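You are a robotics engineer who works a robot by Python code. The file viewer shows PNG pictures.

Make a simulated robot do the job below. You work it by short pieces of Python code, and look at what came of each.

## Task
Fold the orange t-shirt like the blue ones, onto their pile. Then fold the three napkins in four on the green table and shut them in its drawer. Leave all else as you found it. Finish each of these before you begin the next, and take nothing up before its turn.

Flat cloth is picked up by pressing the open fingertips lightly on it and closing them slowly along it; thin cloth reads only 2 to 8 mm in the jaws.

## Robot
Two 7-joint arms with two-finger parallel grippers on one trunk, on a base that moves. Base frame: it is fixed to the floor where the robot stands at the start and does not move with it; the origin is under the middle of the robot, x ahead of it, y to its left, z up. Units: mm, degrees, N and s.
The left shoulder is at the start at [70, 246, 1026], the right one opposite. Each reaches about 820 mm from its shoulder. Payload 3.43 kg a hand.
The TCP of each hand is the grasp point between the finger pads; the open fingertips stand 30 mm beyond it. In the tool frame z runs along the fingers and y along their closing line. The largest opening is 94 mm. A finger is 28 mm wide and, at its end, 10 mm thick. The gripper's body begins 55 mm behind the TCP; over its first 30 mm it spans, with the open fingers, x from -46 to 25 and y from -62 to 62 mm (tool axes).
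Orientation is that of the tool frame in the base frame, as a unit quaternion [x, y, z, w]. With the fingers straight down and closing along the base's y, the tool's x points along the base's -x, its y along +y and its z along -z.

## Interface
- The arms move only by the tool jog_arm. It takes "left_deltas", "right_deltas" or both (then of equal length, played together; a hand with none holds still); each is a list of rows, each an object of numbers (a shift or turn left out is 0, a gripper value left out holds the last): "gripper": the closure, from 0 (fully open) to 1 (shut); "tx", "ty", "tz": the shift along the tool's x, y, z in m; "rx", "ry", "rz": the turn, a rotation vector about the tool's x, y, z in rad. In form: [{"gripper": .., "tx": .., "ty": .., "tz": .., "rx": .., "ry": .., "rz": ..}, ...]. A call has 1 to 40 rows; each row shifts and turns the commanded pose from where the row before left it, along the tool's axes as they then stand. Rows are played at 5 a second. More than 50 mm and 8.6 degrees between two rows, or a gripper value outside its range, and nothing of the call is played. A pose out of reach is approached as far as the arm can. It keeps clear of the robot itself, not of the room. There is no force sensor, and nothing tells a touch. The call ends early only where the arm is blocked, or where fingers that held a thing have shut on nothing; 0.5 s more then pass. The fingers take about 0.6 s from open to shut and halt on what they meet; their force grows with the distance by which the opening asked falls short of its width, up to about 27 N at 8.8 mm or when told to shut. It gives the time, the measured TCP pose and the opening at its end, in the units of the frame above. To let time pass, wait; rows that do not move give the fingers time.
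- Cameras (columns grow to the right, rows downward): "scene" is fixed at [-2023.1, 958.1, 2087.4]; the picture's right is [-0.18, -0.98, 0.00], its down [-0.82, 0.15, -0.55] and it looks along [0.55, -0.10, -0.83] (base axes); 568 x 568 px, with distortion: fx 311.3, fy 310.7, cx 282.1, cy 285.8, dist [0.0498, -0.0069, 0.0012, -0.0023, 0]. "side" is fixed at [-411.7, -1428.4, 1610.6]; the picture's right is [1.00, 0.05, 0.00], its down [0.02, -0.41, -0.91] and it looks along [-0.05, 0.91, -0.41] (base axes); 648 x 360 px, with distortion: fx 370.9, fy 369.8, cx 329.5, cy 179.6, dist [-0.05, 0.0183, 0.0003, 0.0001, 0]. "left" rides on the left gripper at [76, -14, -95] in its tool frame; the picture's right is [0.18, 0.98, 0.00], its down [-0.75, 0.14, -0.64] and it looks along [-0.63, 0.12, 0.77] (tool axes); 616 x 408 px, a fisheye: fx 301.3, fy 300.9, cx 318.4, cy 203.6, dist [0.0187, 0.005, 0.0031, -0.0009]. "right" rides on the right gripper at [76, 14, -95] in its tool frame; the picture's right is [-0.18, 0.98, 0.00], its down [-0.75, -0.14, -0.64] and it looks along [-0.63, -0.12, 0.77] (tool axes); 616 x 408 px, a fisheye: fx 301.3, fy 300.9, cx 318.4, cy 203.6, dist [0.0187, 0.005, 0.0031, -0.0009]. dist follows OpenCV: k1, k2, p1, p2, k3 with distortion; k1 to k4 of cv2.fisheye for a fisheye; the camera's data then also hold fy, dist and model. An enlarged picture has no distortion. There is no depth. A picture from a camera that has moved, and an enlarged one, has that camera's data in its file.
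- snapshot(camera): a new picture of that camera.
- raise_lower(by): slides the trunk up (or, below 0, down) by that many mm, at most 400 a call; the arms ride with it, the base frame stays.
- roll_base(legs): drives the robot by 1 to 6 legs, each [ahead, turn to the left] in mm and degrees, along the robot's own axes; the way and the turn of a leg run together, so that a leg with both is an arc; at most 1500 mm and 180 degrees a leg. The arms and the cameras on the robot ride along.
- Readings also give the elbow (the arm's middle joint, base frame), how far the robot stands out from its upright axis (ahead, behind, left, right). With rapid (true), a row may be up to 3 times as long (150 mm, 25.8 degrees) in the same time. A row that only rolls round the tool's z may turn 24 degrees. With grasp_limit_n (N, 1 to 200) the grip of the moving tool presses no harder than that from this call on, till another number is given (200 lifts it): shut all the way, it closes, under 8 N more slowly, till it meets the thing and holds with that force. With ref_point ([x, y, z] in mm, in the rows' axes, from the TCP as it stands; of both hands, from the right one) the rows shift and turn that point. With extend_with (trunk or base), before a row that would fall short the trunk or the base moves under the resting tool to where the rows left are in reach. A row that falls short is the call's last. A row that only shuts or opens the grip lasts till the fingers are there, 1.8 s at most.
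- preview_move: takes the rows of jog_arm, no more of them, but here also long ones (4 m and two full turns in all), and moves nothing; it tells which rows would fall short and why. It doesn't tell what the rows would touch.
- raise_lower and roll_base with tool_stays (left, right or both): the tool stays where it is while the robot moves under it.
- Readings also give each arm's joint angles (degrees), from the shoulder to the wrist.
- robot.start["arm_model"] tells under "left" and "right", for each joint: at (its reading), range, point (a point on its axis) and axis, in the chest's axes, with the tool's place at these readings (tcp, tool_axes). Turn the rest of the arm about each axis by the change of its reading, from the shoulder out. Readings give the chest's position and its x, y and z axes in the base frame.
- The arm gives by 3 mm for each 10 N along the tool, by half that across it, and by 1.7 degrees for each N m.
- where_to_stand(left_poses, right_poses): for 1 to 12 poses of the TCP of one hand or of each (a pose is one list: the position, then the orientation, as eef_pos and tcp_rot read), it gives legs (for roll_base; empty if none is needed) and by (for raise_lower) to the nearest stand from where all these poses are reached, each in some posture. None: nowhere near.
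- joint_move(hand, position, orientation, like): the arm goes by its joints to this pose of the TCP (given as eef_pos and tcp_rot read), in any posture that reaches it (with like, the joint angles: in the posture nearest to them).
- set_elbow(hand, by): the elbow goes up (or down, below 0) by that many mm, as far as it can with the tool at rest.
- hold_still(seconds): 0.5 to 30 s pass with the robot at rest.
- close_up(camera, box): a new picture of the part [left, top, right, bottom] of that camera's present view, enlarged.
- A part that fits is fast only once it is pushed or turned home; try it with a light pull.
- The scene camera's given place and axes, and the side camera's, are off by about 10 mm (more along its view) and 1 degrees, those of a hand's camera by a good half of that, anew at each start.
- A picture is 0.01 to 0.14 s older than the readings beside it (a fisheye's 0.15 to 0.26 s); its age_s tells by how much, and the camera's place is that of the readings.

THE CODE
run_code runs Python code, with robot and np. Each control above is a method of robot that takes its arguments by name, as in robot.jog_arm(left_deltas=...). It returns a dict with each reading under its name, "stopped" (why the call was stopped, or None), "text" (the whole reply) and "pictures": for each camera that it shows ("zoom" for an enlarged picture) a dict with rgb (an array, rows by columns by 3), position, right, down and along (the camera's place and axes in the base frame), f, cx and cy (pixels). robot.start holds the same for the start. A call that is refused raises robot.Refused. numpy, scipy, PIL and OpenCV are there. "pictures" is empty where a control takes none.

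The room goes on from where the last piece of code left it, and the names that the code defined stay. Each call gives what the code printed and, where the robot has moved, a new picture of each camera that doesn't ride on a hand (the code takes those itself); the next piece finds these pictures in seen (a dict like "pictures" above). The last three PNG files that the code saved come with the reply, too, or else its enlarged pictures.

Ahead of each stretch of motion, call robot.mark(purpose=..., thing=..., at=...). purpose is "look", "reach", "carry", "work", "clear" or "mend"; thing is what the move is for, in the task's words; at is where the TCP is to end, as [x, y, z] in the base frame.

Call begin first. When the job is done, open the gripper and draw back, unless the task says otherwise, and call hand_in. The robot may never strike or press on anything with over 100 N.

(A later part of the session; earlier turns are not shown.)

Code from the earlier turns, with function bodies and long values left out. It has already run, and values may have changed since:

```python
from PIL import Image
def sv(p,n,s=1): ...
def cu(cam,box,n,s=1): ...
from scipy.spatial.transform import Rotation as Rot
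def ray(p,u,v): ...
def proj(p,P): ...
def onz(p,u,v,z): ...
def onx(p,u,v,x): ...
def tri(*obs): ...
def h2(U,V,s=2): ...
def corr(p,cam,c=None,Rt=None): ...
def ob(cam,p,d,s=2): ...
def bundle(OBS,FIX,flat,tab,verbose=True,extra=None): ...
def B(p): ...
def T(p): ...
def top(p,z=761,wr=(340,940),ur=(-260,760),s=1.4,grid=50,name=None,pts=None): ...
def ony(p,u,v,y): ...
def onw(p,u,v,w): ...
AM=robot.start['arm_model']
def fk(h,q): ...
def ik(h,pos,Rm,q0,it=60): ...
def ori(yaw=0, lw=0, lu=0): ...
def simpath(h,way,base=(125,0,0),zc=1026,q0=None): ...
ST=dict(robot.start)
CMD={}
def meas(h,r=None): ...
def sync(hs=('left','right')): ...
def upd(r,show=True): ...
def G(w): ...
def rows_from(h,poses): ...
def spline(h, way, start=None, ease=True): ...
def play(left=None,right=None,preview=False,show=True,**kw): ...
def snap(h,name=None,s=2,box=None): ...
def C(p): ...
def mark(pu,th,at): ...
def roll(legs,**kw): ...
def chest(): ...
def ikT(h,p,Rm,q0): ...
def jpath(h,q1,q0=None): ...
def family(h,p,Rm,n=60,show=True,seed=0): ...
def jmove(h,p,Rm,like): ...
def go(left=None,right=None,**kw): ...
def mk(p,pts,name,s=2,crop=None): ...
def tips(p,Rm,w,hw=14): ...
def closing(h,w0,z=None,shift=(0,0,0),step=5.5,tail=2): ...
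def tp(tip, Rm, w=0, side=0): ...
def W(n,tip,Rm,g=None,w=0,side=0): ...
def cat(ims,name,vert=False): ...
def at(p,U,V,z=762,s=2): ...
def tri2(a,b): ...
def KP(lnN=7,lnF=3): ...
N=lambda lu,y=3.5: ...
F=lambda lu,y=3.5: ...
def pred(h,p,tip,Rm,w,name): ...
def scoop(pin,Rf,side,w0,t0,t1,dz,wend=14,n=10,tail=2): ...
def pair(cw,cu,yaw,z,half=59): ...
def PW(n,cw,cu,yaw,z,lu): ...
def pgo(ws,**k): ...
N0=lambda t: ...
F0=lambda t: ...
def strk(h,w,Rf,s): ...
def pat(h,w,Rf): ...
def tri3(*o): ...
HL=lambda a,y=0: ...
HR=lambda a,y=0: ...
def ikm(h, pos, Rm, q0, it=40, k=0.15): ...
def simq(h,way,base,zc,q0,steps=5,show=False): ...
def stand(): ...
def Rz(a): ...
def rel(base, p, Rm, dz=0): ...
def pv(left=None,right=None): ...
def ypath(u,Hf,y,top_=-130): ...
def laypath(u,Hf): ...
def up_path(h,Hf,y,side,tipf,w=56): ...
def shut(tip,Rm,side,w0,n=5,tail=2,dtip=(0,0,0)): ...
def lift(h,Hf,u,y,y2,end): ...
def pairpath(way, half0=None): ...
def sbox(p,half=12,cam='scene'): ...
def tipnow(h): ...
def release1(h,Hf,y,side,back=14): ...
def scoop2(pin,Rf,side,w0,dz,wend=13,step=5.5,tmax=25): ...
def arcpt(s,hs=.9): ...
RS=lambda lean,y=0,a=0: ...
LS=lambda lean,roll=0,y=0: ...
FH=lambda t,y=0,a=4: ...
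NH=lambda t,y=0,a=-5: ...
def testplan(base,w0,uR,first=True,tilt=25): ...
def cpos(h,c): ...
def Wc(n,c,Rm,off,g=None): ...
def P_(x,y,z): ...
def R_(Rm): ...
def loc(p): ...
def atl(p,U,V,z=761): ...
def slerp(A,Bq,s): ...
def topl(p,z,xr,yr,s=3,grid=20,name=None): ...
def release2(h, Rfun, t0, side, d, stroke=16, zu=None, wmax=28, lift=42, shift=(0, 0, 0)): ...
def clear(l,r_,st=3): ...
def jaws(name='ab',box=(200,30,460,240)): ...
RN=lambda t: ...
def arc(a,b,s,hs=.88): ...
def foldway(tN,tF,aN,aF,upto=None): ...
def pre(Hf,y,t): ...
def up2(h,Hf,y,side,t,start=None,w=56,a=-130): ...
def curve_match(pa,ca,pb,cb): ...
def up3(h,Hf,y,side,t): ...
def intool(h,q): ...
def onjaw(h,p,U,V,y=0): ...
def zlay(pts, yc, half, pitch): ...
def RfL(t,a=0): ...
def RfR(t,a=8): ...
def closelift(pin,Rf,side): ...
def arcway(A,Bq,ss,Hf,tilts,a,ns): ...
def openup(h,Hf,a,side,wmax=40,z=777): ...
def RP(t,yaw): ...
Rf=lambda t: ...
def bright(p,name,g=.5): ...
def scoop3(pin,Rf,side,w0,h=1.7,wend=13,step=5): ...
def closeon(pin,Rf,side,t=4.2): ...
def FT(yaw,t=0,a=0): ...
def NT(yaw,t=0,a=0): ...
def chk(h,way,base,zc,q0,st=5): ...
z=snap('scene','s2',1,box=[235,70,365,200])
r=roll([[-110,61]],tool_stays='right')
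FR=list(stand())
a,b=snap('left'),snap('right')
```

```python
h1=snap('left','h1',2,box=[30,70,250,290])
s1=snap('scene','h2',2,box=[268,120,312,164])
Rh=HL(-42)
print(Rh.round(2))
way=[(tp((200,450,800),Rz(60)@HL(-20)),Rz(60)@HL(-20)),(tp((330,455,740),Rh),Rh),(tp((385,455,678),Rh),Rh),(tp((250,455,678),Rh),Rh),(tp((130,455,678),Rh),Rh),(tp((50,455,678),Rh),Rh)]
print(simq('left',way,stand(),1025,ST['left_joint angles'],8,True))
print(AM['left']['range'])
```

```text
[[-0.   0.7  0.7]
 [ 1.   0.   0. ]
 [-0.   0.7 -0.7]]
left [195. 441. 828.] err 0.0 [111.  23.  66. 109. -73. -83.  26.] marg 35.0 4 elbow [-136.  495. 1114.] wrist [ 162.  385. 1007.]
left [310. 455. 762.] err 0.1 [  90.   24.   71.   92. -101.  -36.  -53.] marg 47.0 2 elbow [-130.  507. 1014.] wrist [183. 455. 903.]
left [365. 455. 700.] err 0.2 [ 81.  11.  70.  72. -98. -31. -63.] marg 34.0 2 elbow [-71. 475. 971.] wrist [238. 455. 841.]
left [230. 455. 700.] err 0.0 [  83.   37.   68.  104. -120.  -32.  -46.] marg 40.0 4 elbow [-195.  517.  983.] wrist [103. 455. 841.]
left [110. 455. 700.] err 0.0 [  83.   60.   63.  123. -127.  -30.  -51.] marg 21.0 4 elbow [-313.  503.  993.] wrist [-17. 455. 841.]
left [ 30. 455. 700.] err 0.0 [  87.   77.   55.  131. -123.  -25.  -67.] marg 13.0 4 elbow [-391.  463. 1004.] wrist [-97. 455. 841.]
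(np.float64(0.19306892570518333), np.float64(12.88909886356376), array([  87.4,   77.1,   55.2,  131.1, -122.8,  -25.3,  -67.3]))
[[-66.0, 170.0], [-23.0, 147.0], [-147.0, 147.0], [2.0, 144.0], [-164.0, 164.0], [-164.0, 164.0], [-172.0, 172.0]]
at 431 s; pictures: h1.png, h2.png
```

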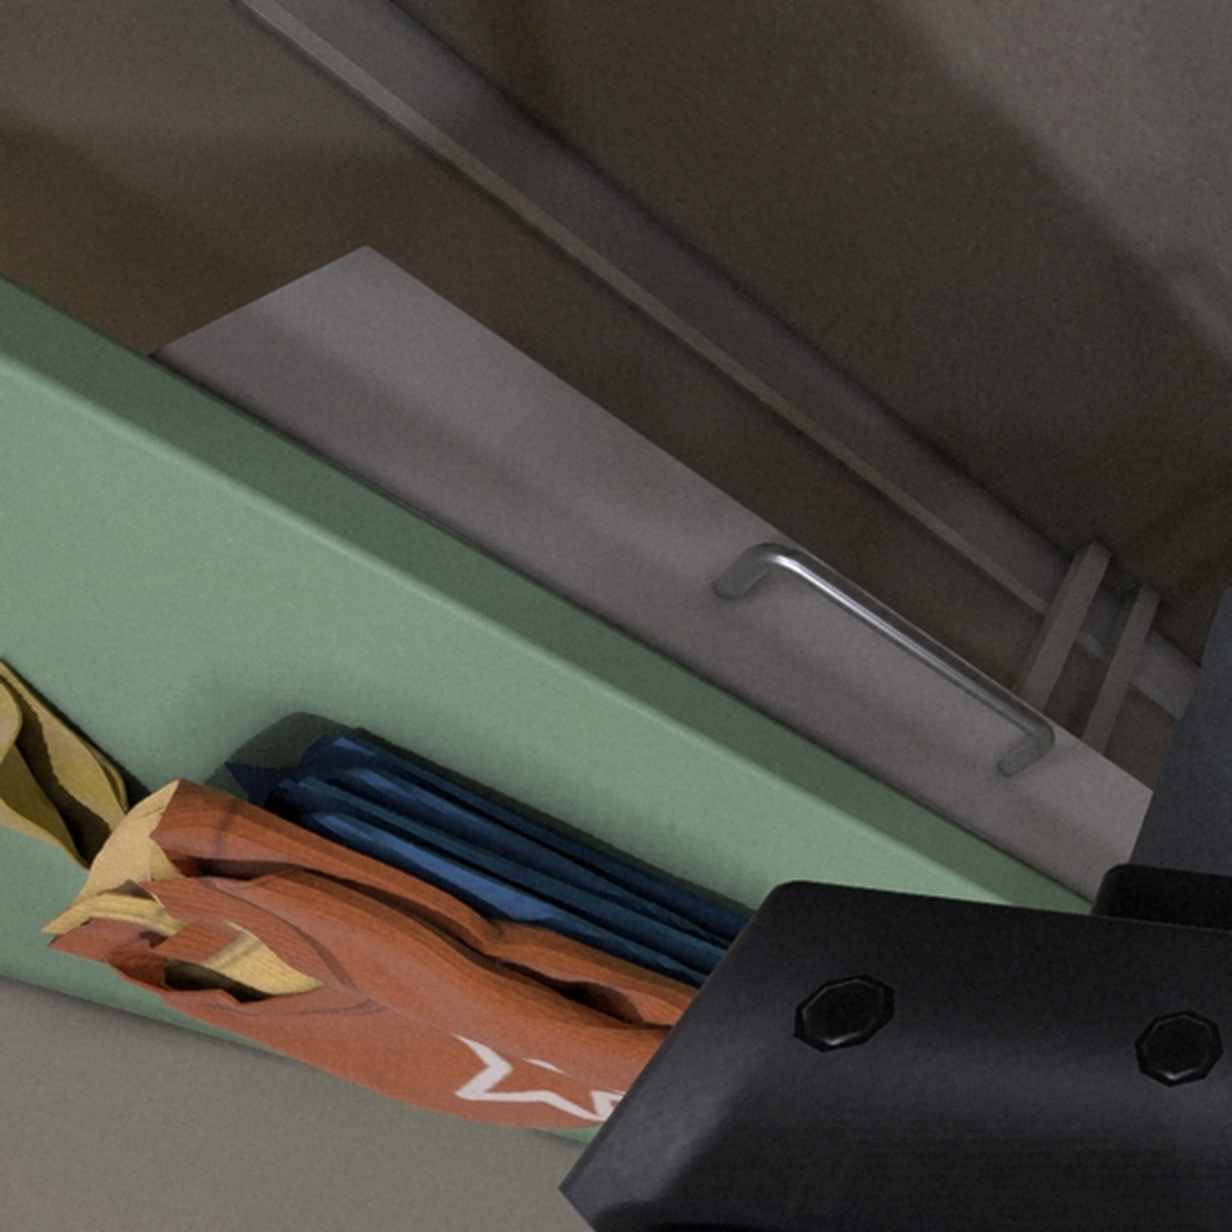

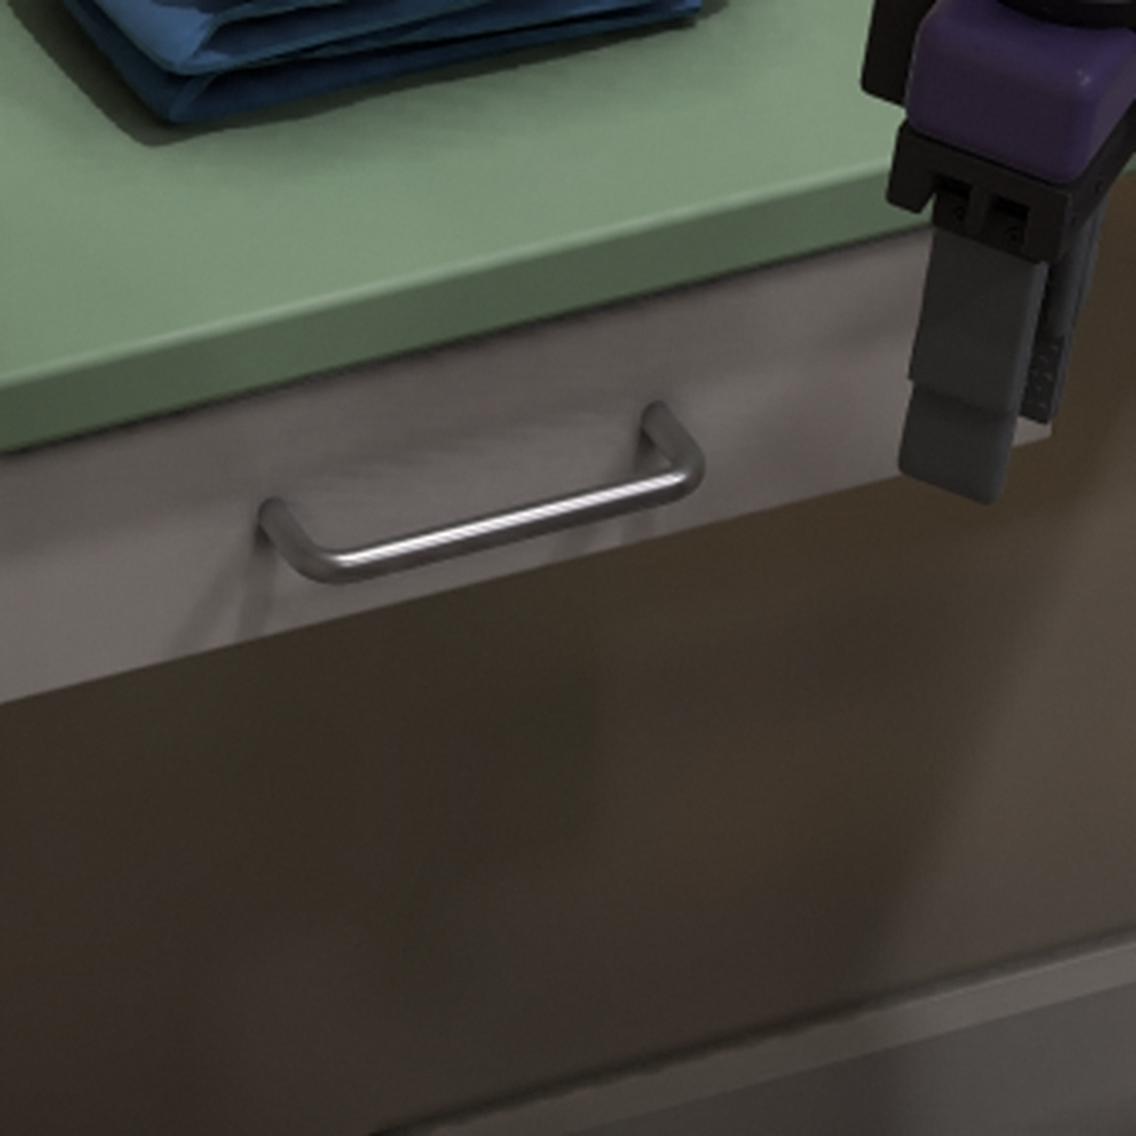

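```python
def ow(p,U,V,w): return onw(C(p),*h2(U,V,2),w).round(1)
for w in (402,408,414):
    print(w,ow(h1,726,590,w),ow(h1,1008,768,w),ow(h1,368,247,w))
print('table edge',at(h1,300,520,759),at(h1,800,800,759), at(h1,10,365,759))
print('table low',ow(h1,150,355,402),ow(h1,700,660,402))
for z in (684,688,692): print(z,at(h1,790,565,z),at(h1,1030,720,z),at(h1,905,635,z))
```

```text
402 [402.  391.3 696. ] [402.  517.2 694.6] [402.  256.5 657.7]
408 [408.  391.6 691.3] [408.  519.6 690. ] [408.  254.7 652.5]
414 [414.  392.  686.7] [414.  522.  685.3] [414.  252.9 647.2]
table edge [397.4 303.9 759. ] [401.7 451.3 759. ] [398.6 247.5 759. ]
table low [402.  256.5 734. ] [402.  399.1 728.5]
684 [383.4 400.6 684. ] [378.6 508.  684. ] [379.1 446.7 684. ]
688 [378.7 400.2 688. ] [373.9 506.1 688. ] [374.5 445.7 688. ]
692 [374.  399.8 692. ] [369.3 504.3 692. ] [369.8 444.6 692. ]
at 431 s; pictures: none, as the robot has not moved
```

```python
Rh=HL(-42); zt=Rh[:,2]
bar=np.array([370,455,692.])
pre=bar+zt*15-zt*55
p0,R0_=CMD['left']
rv=Rot.from_matrix(Rh@R0_.T).as_rotvec(); print(np.degrees(rv),np.degrees(np.linalg.norm(rv)))
Rm_=Rot.from_rotvec(rv*.55).as_matrix()@R0_
L=spline('left',[(11,(215,450,835),Rm_,G(28)),W(10,pre,Rh,G(28))])
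play(L,None,preview=True)
print(simq('left',[(x[0],x[1]) for x in L[::3]+[L[-1]]],stand(),1025,ST['left_joint angles'],3,True))
```

```text
[  51.7  -11.9 -123.1] 134.04200592230893
left_deltas 21 rows, max 17.6 6.7
every row is in reach
left [ 89. 440. 897.] err 0.0 [128.  44.  62. 125. -52. -85.  82.] marg 19.0 4 elbow [-255.  488. 1155.] wrist [  65.  415. 1084.]
left [120. 443. 884.] err 0.0 [123.  41.  65. 124. -64. -81.  68.] marg 20.0 4 elbow [-233.  496. 1143.] wrist [  80.  403. 1066.]
left [162. 446. 864.] err 0.0 [116.  37.  67. 121. -77. -76.  52.] marg 23.0 4 elbow [-206.  504. 1123.] wrist [ 102.  399. 1039.]
left [203. 449. 842.] err 0.0 [109.  33.  68. 116. -89. -69.  35.] marg 28.0 4 elbow [-182.  509. 1098.] wrist [ 123.  401. 1008.]
left [240. 451. 817.] err 0.0 [103.  30.  69. 111. -99. -60.  15.] marg 33.0 4 elbow [-163.  511. 1073.] wrist [142. 410. 974.]
left [280. 453. 784.] err 0.0 [  97.   25.   68.  102. -107.  -49.   -6.] marg 42.0 4 elbow [-138.  509. 1046.] wrist [167. 424. 934.]
left [312. 455. 755.] err 0.0 [  93.   21.   66.   92. -107.  -37.  -32.] marg 44.0 2 elbow [-115.  502. 1028.] wrist [189. 442. 899.]
left [323. 455. 744.] err 0.0 [  92.   19.   64.   88. -101.  -30.  -53.] marg 42.0 2 elbow [-107.  499. 1024.] wrist [196. 455. 885.]
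(np.float64(0.04100739072292474), np.float64(19.250934524929292), array([  92.3,   18.8,   64.4,   87.8, -100.6,  -29.7,  -52.6]))
at 431 s; pictures: scene, side
```

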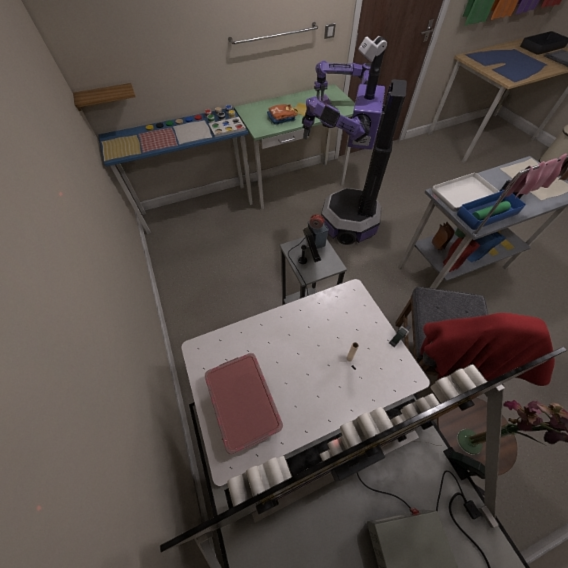

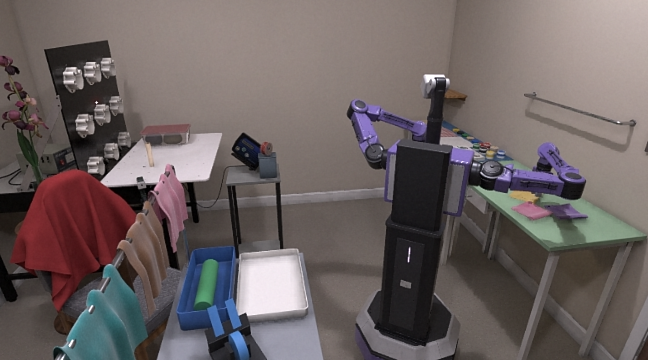

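```python
Rm_=Rot.from_rotvec(rv*.56).as_matrix()@R0_
L=spline('left',[(10,(215,450,835),Rm_,G(28)),W(8,pre,Rh,G(28))])
mark('reach','drawer handle',L[-1][0])
r=go(L,None)
h2p=snap('left','h1',2)
h3p=snap('left','h2',2,box=[170,30,470,330])
```

```text
t 434.9 stopped None base [-60.1  28.4] 54.0 chest z 1024.9
  left [323.5 454.6 744.6] err [ 0.3 -0.4  0.6] 0.3 w 28.2 q [98, 16, 57, 88, -101, -24, -49] elb [ -94.  495. 1050.]
  right [561.1  96.6 859.6] err [ 0.2 -0.5  0.1] 0.1 w 24.3 q [119, 91, 65, 107, -47, -117, -63] elb [ 429. -208. 1026.]
at 435 s; pictures: scene, side, h1.png, h2.png
```

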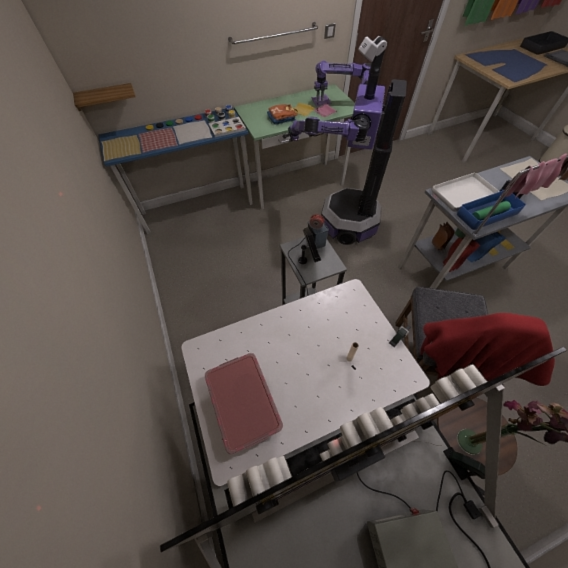

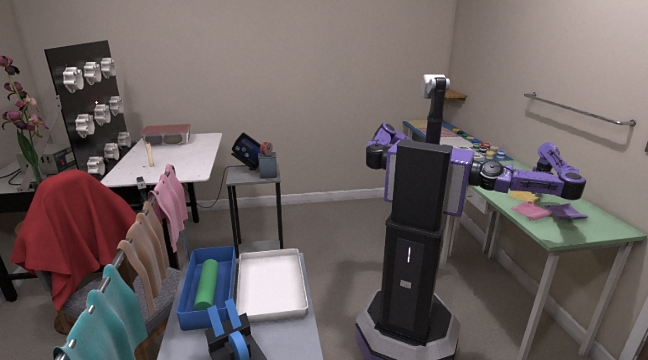

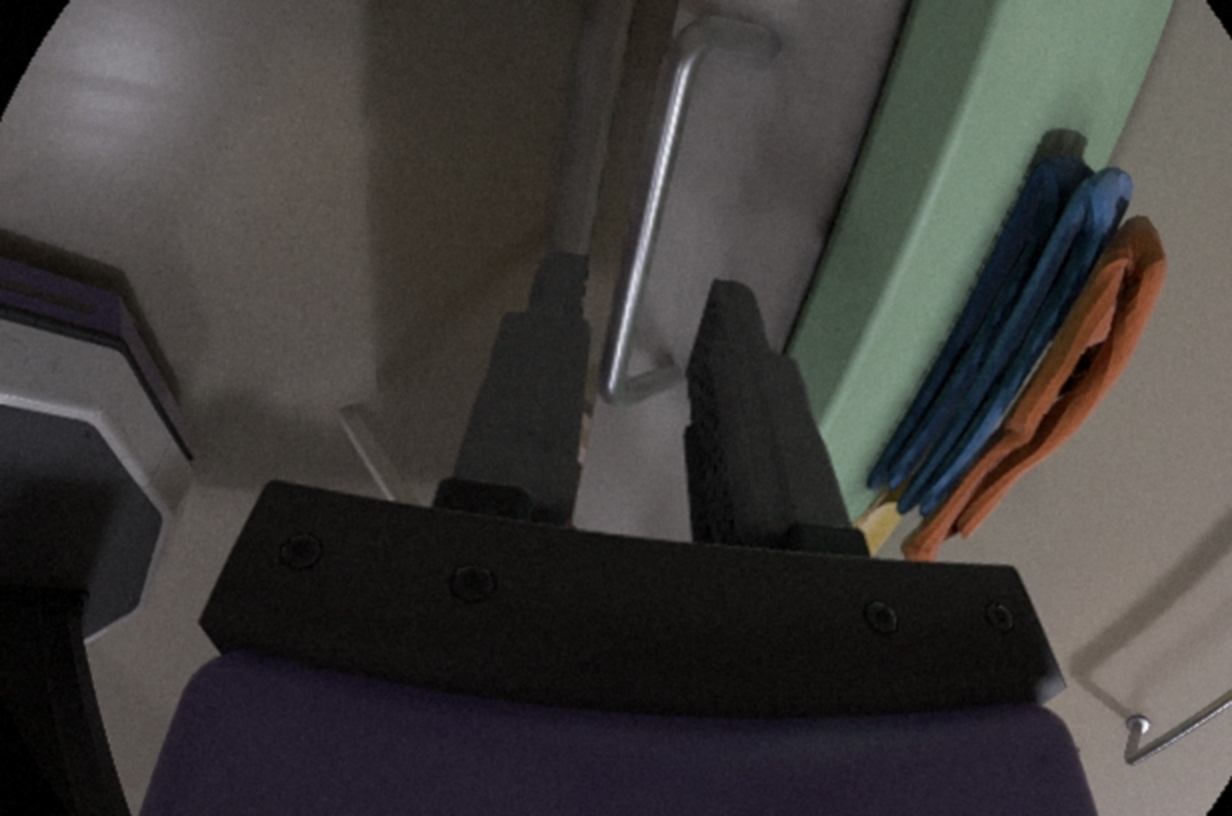

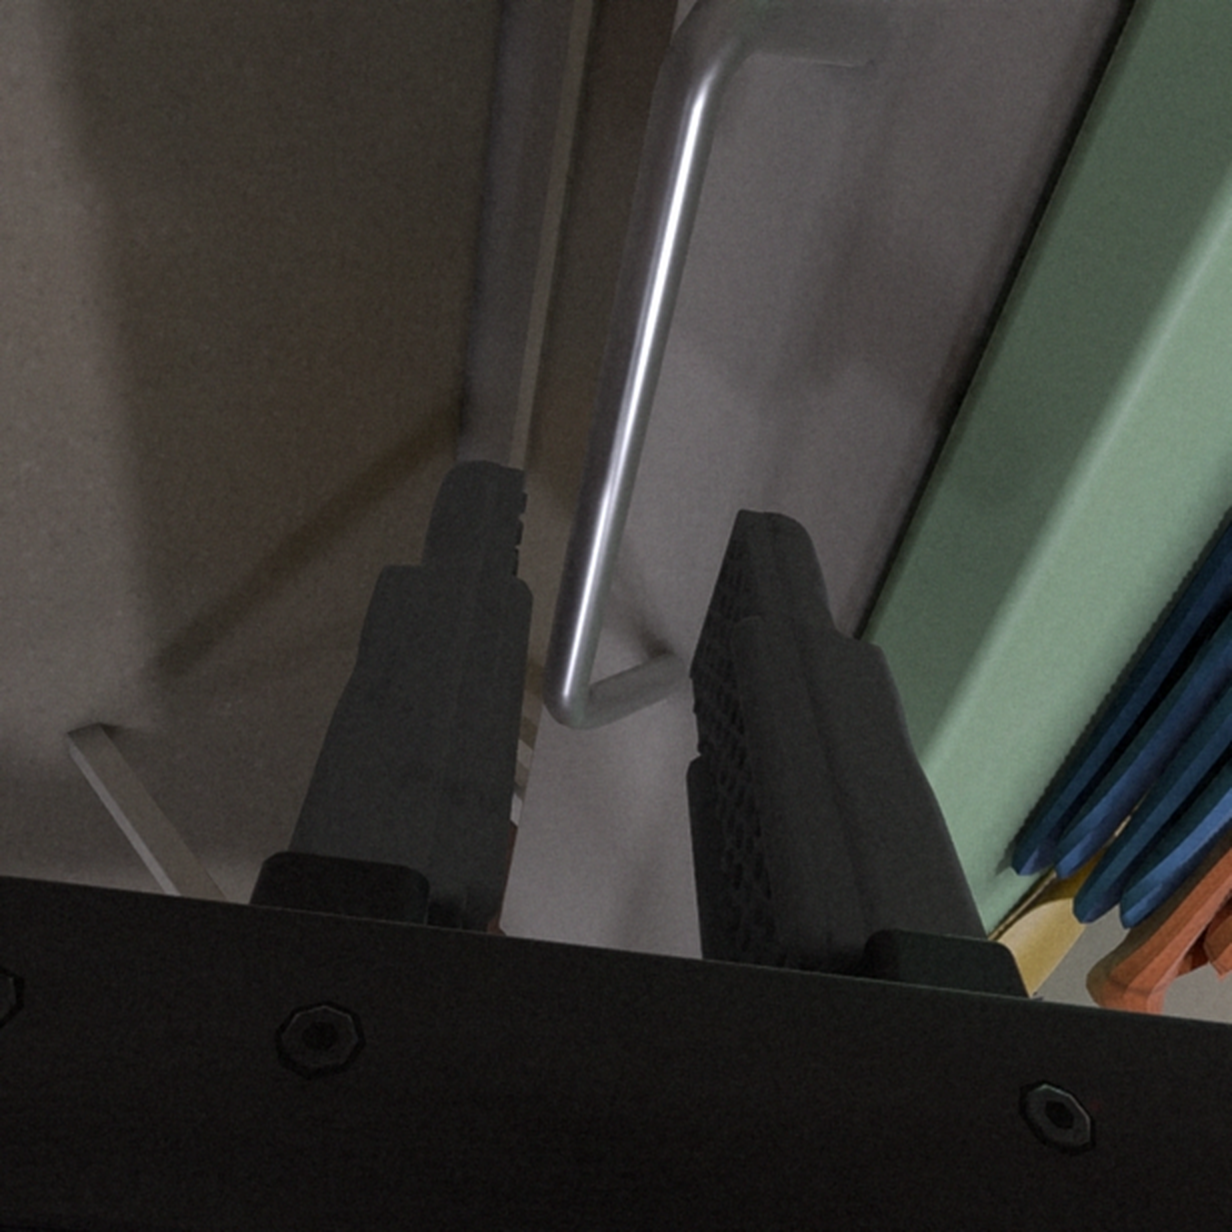

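```python
print(tri2((h1,724,590),(h3p,678,672)))
print(tri2((h1,1006,769),(h2p,772,42)))
print(tri2((h1,772,555),(h3p,569,708)))
print(tri2((h1,1044,736),(h2p,693,40)))
for U,V in((675,150),(640,330),(600,520),(578,660)):
    print([ (onw(C(h3p),*h2(U,V,2),w)).round(1) for w in (368,372,376)], onjaw('left',h3p,U,V,0))
print('pads',onjaw('left',h3p,524,470,-14.1),onjaw('left',h3p,738,512,14.1))
# bar thickness
a1=onw(C(h3p),*h2(608,330,2),372); o,d=ray(C(h3p),*h2(608,330,2)); o2,d2=ray(C(h3p),*h2(664,340,2)); print(np.arccos(d@d2/np.linalg.norm(d)/np.linalg.norm(d2))*np.linalg.norm(a1-T(o)))
print('edge',at(h3p,1200,240,758),at(h3p,920,770,758))
```

```text
(array([410.2, 391.2, 690.1]), [0.0, 0.0])
(array([412.1, 520.5, 688.5]), [0.5, 0.5])
(array([376.1, 393.6, 690.1]), [0.7, 0.7])
(array([378.6, 516.7, 687.2]), [0.1, 0.1])
[array([368. , 502.7, 694.5]), array([372. , 501.9, 690.8]), array([376. , 501. , 687.1])] [46.8 -0.  75.7]
[array([368. , 477.5, 694.9]), array([372. , 475.8, 691.2]), array([376. , 474.1, 687.5])] [21.5  0.  71.5]
[array([368. , 443.8, 694.6]), array([372. , 441. , 690.9]), array([376. , 438.1, 687.2])] [-13.5   0.   72.1]
[array([368. , 413.8, 696.3]), array([372. , 409.9, 692.6]), array([376. , 406.1, 689. ])] [-35.    0.   57.5]
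pads [-3365.8   -14.1  7078. ] [14.  14.1 28.5]
9.517046472177924
edge [395.  509.8 758. ] [393.4 422.1 758. ]
at 435 s; pictures: none, as the robot has not moved
```

```python
a=snap('side',box=[440,170,560,290]); b=snap('scene',box=[245,110,305,170])
bright(a,'h1',.55); bright(b,'h2',.55)
sideA,sceneA=a,b
print(a['rgb'].shape,b['rgb'].shape)
```

```text
(359, 648, 3) (568, 568, 3)
at 435 s; pictures: h1.png, h2.png
```

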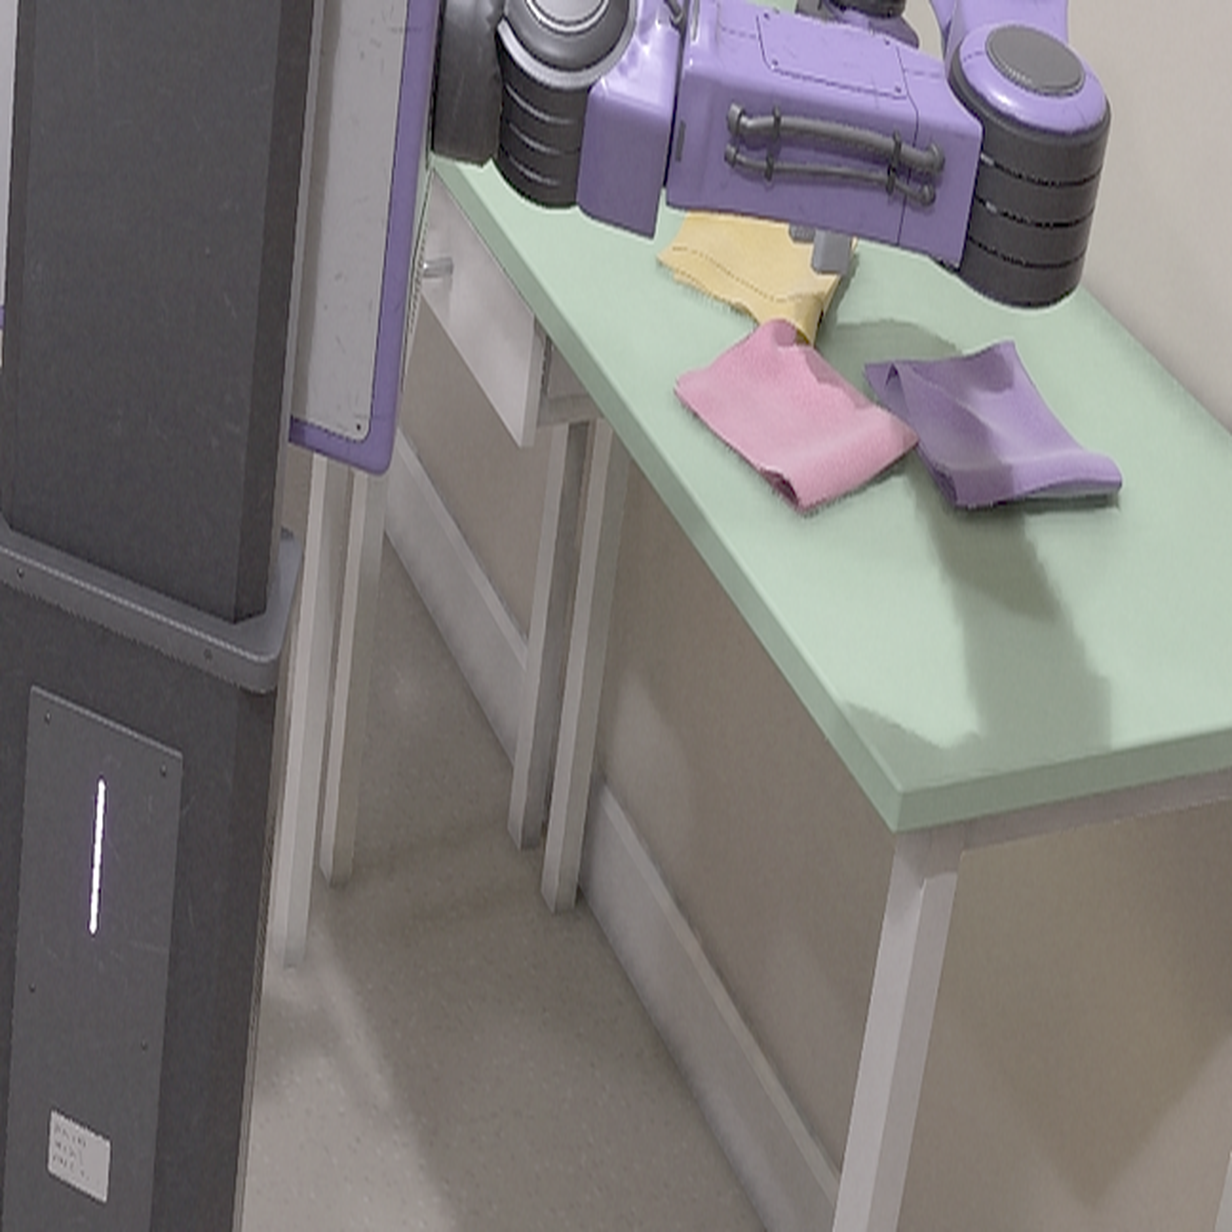

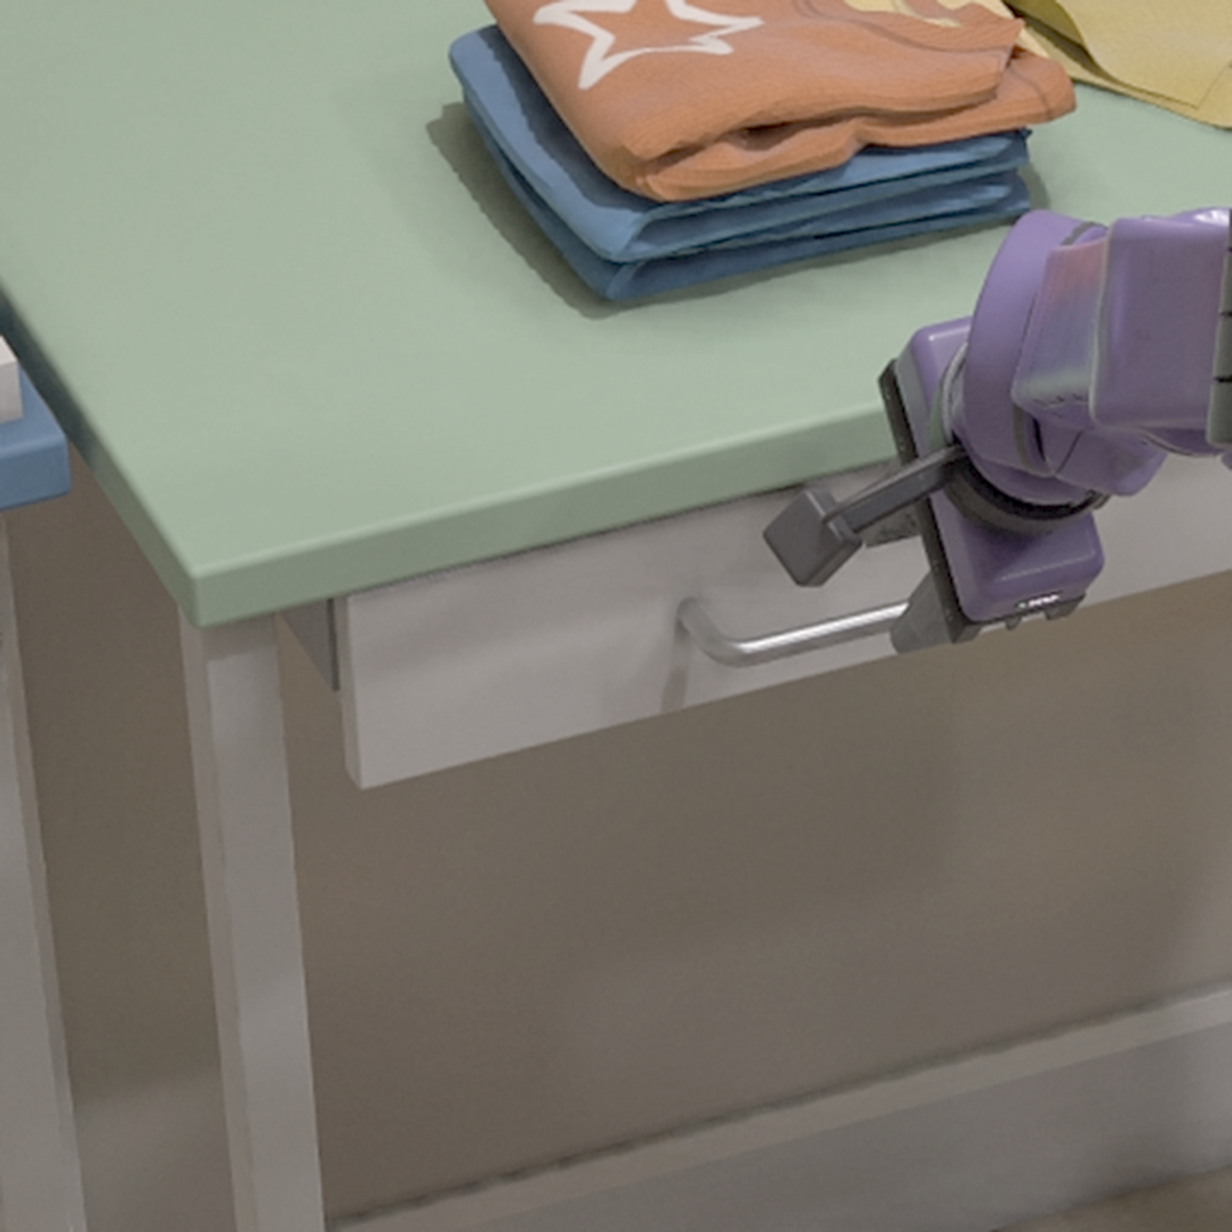

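```python
bar=np.array([375.5,455,688.])
tipg=bar+zt*16
L=spline('left',[W(5,tipg,Rh,G(27))])
L+= [(L[-1][0],Rh,G(14)),(L[-1][0],Rh,1.0)]
mark('reach','drawer handle',L[-1][0])
r=go(L,None)
h4=snap('left','h1',2,box=[170,30,470,330])
```

```text
t 437.1 stopped None base [-60.1  28.4] 54.0 chest z 1024.9
  left [366.1 454.6 698.7] err [-0.1 -0.4  0.3] 0.3 w 9.9 q [90, 6, 57, 72, -92, -21, -60] elb [ -52.  471. 1008.]
  right [561.   96.7 859.6] err [ 0.1 -0.3  0.1] 0.1 w 24.3 q [119, 91, 65, 107, -47, -117, -63] elb [ 429. -208. 1026.]
at 437 s; pictures: scene, side, h1.png
```

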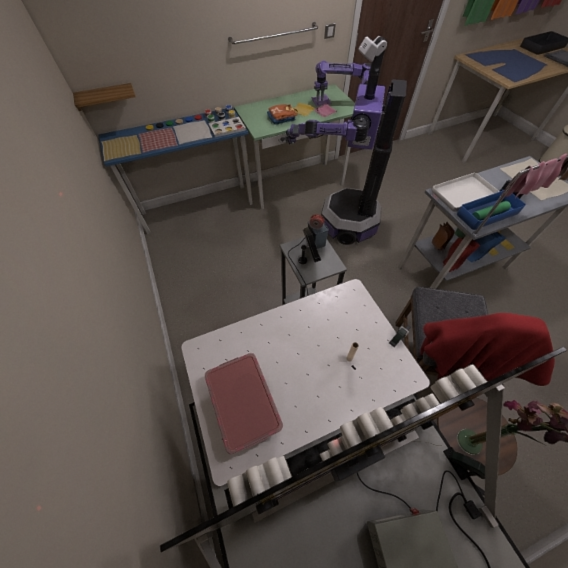

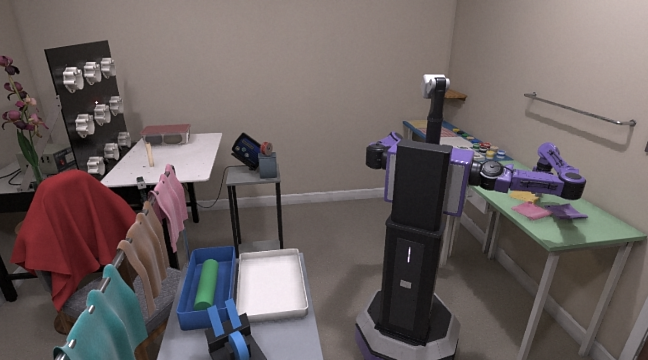

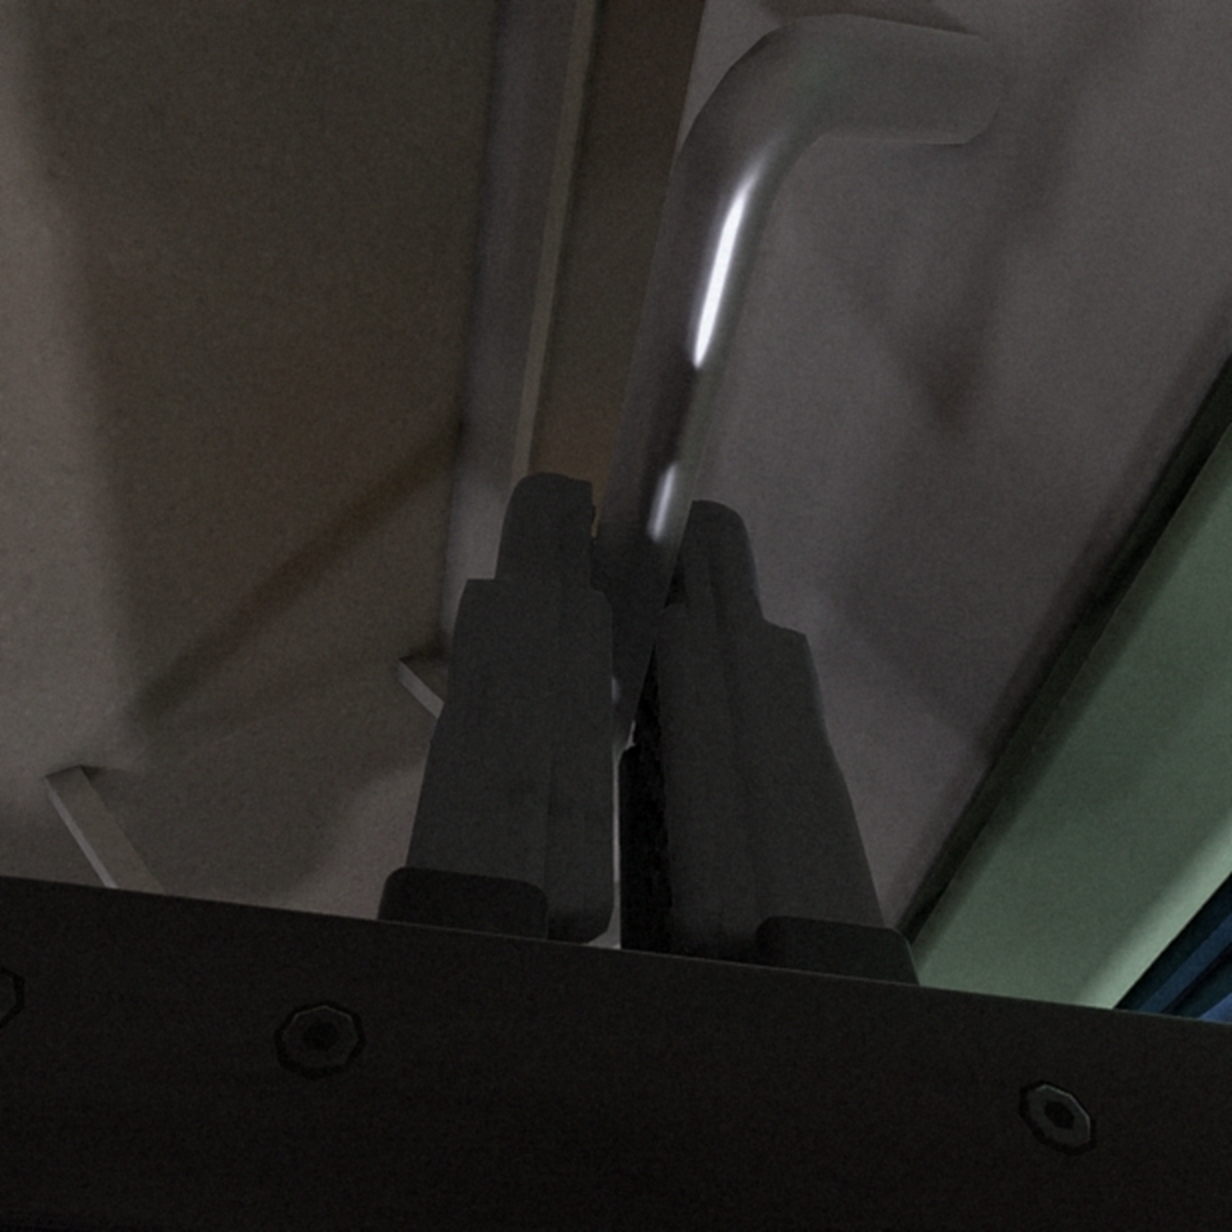

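```python
dd=np.array([-1,0.008,0])
L=spline('left',[W(3,tipg+dd*15,Rh),W(10,tipg+dd*170,Rh)])
mark('work','drawer',L[-1][0])
r=go(L,None)
h5=snap('left','h1',2)
s2=snap('scene','h2',2,box=[245,105,325,185])
```

```text
t 440.2 stopped None base [-60.1  28.4] 54.0 chest z 1025.2
  left [196.7 454.3 698.8] err [ 0.6 -2.   0.4] 0.4 w 9.9 q [90, 40, 58, 110, -130, -27, -36] elb [-211.  524. 1011.]
  right [561.2  96.2 859.5] err [ 0.3 -0.9  0. ] 0.1 w 24.3 q [119, 91, 65, 107, -47, -117, -63] elb [ 429. -208. 1026.]
at 440 s; pictures: scene, side, h1.png, h2.png
```

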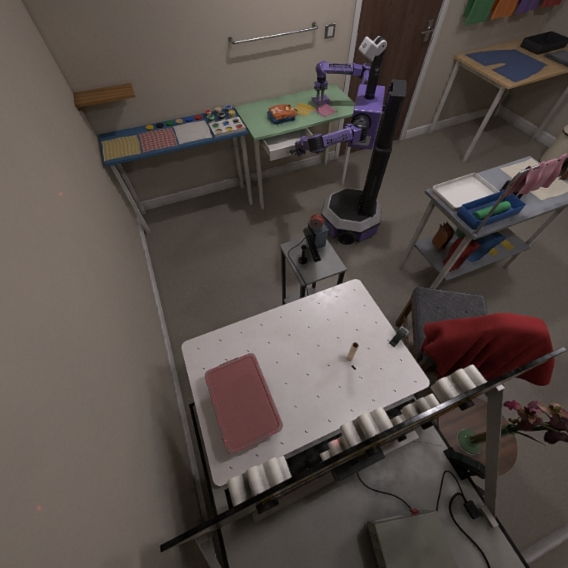

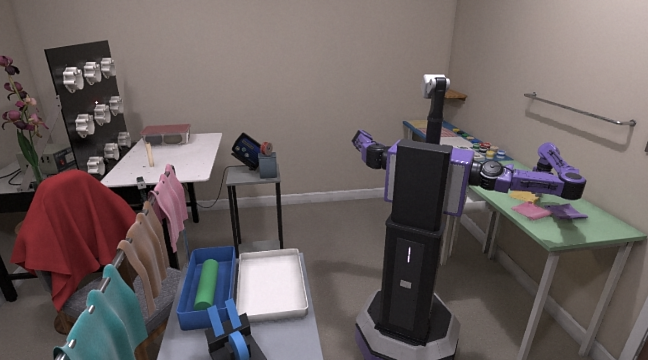

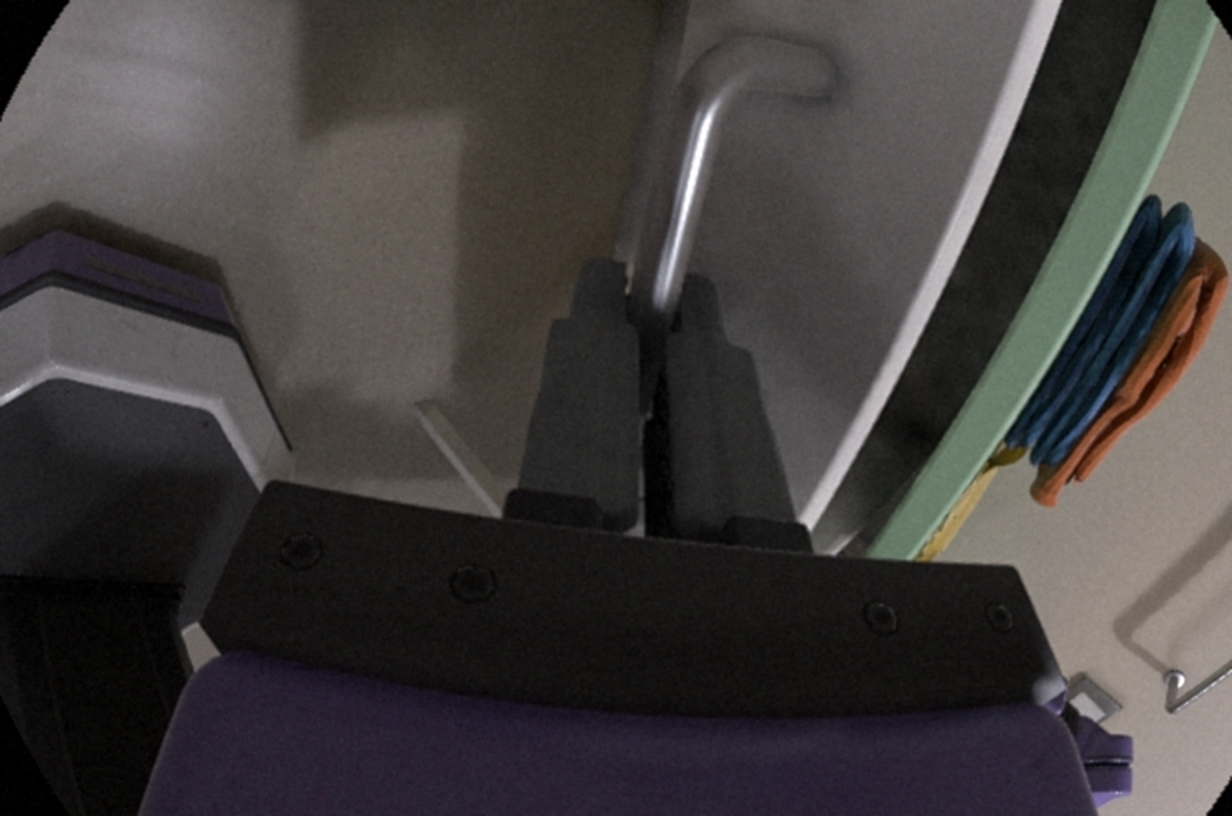

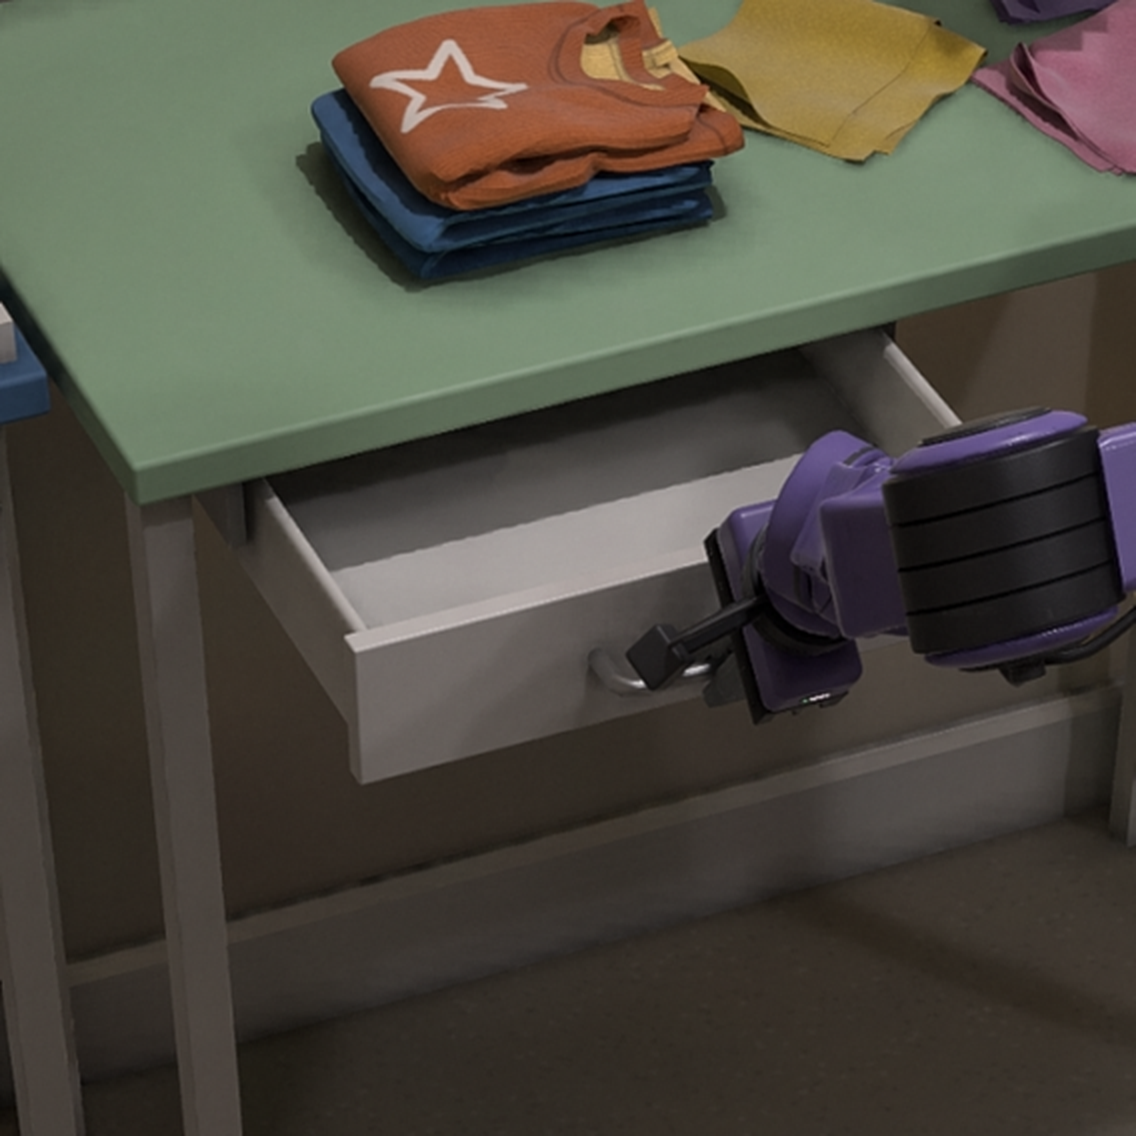

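```python
a=snap('left',box=[380,100,560,280]); bright(a,'h1',.35); h6=a
b=snap('scene',box=[255,125,315,185]); bright(b,'h2',.45); s3=b
```

```text
at 440 s; pictures: h1.png, h2.png
```

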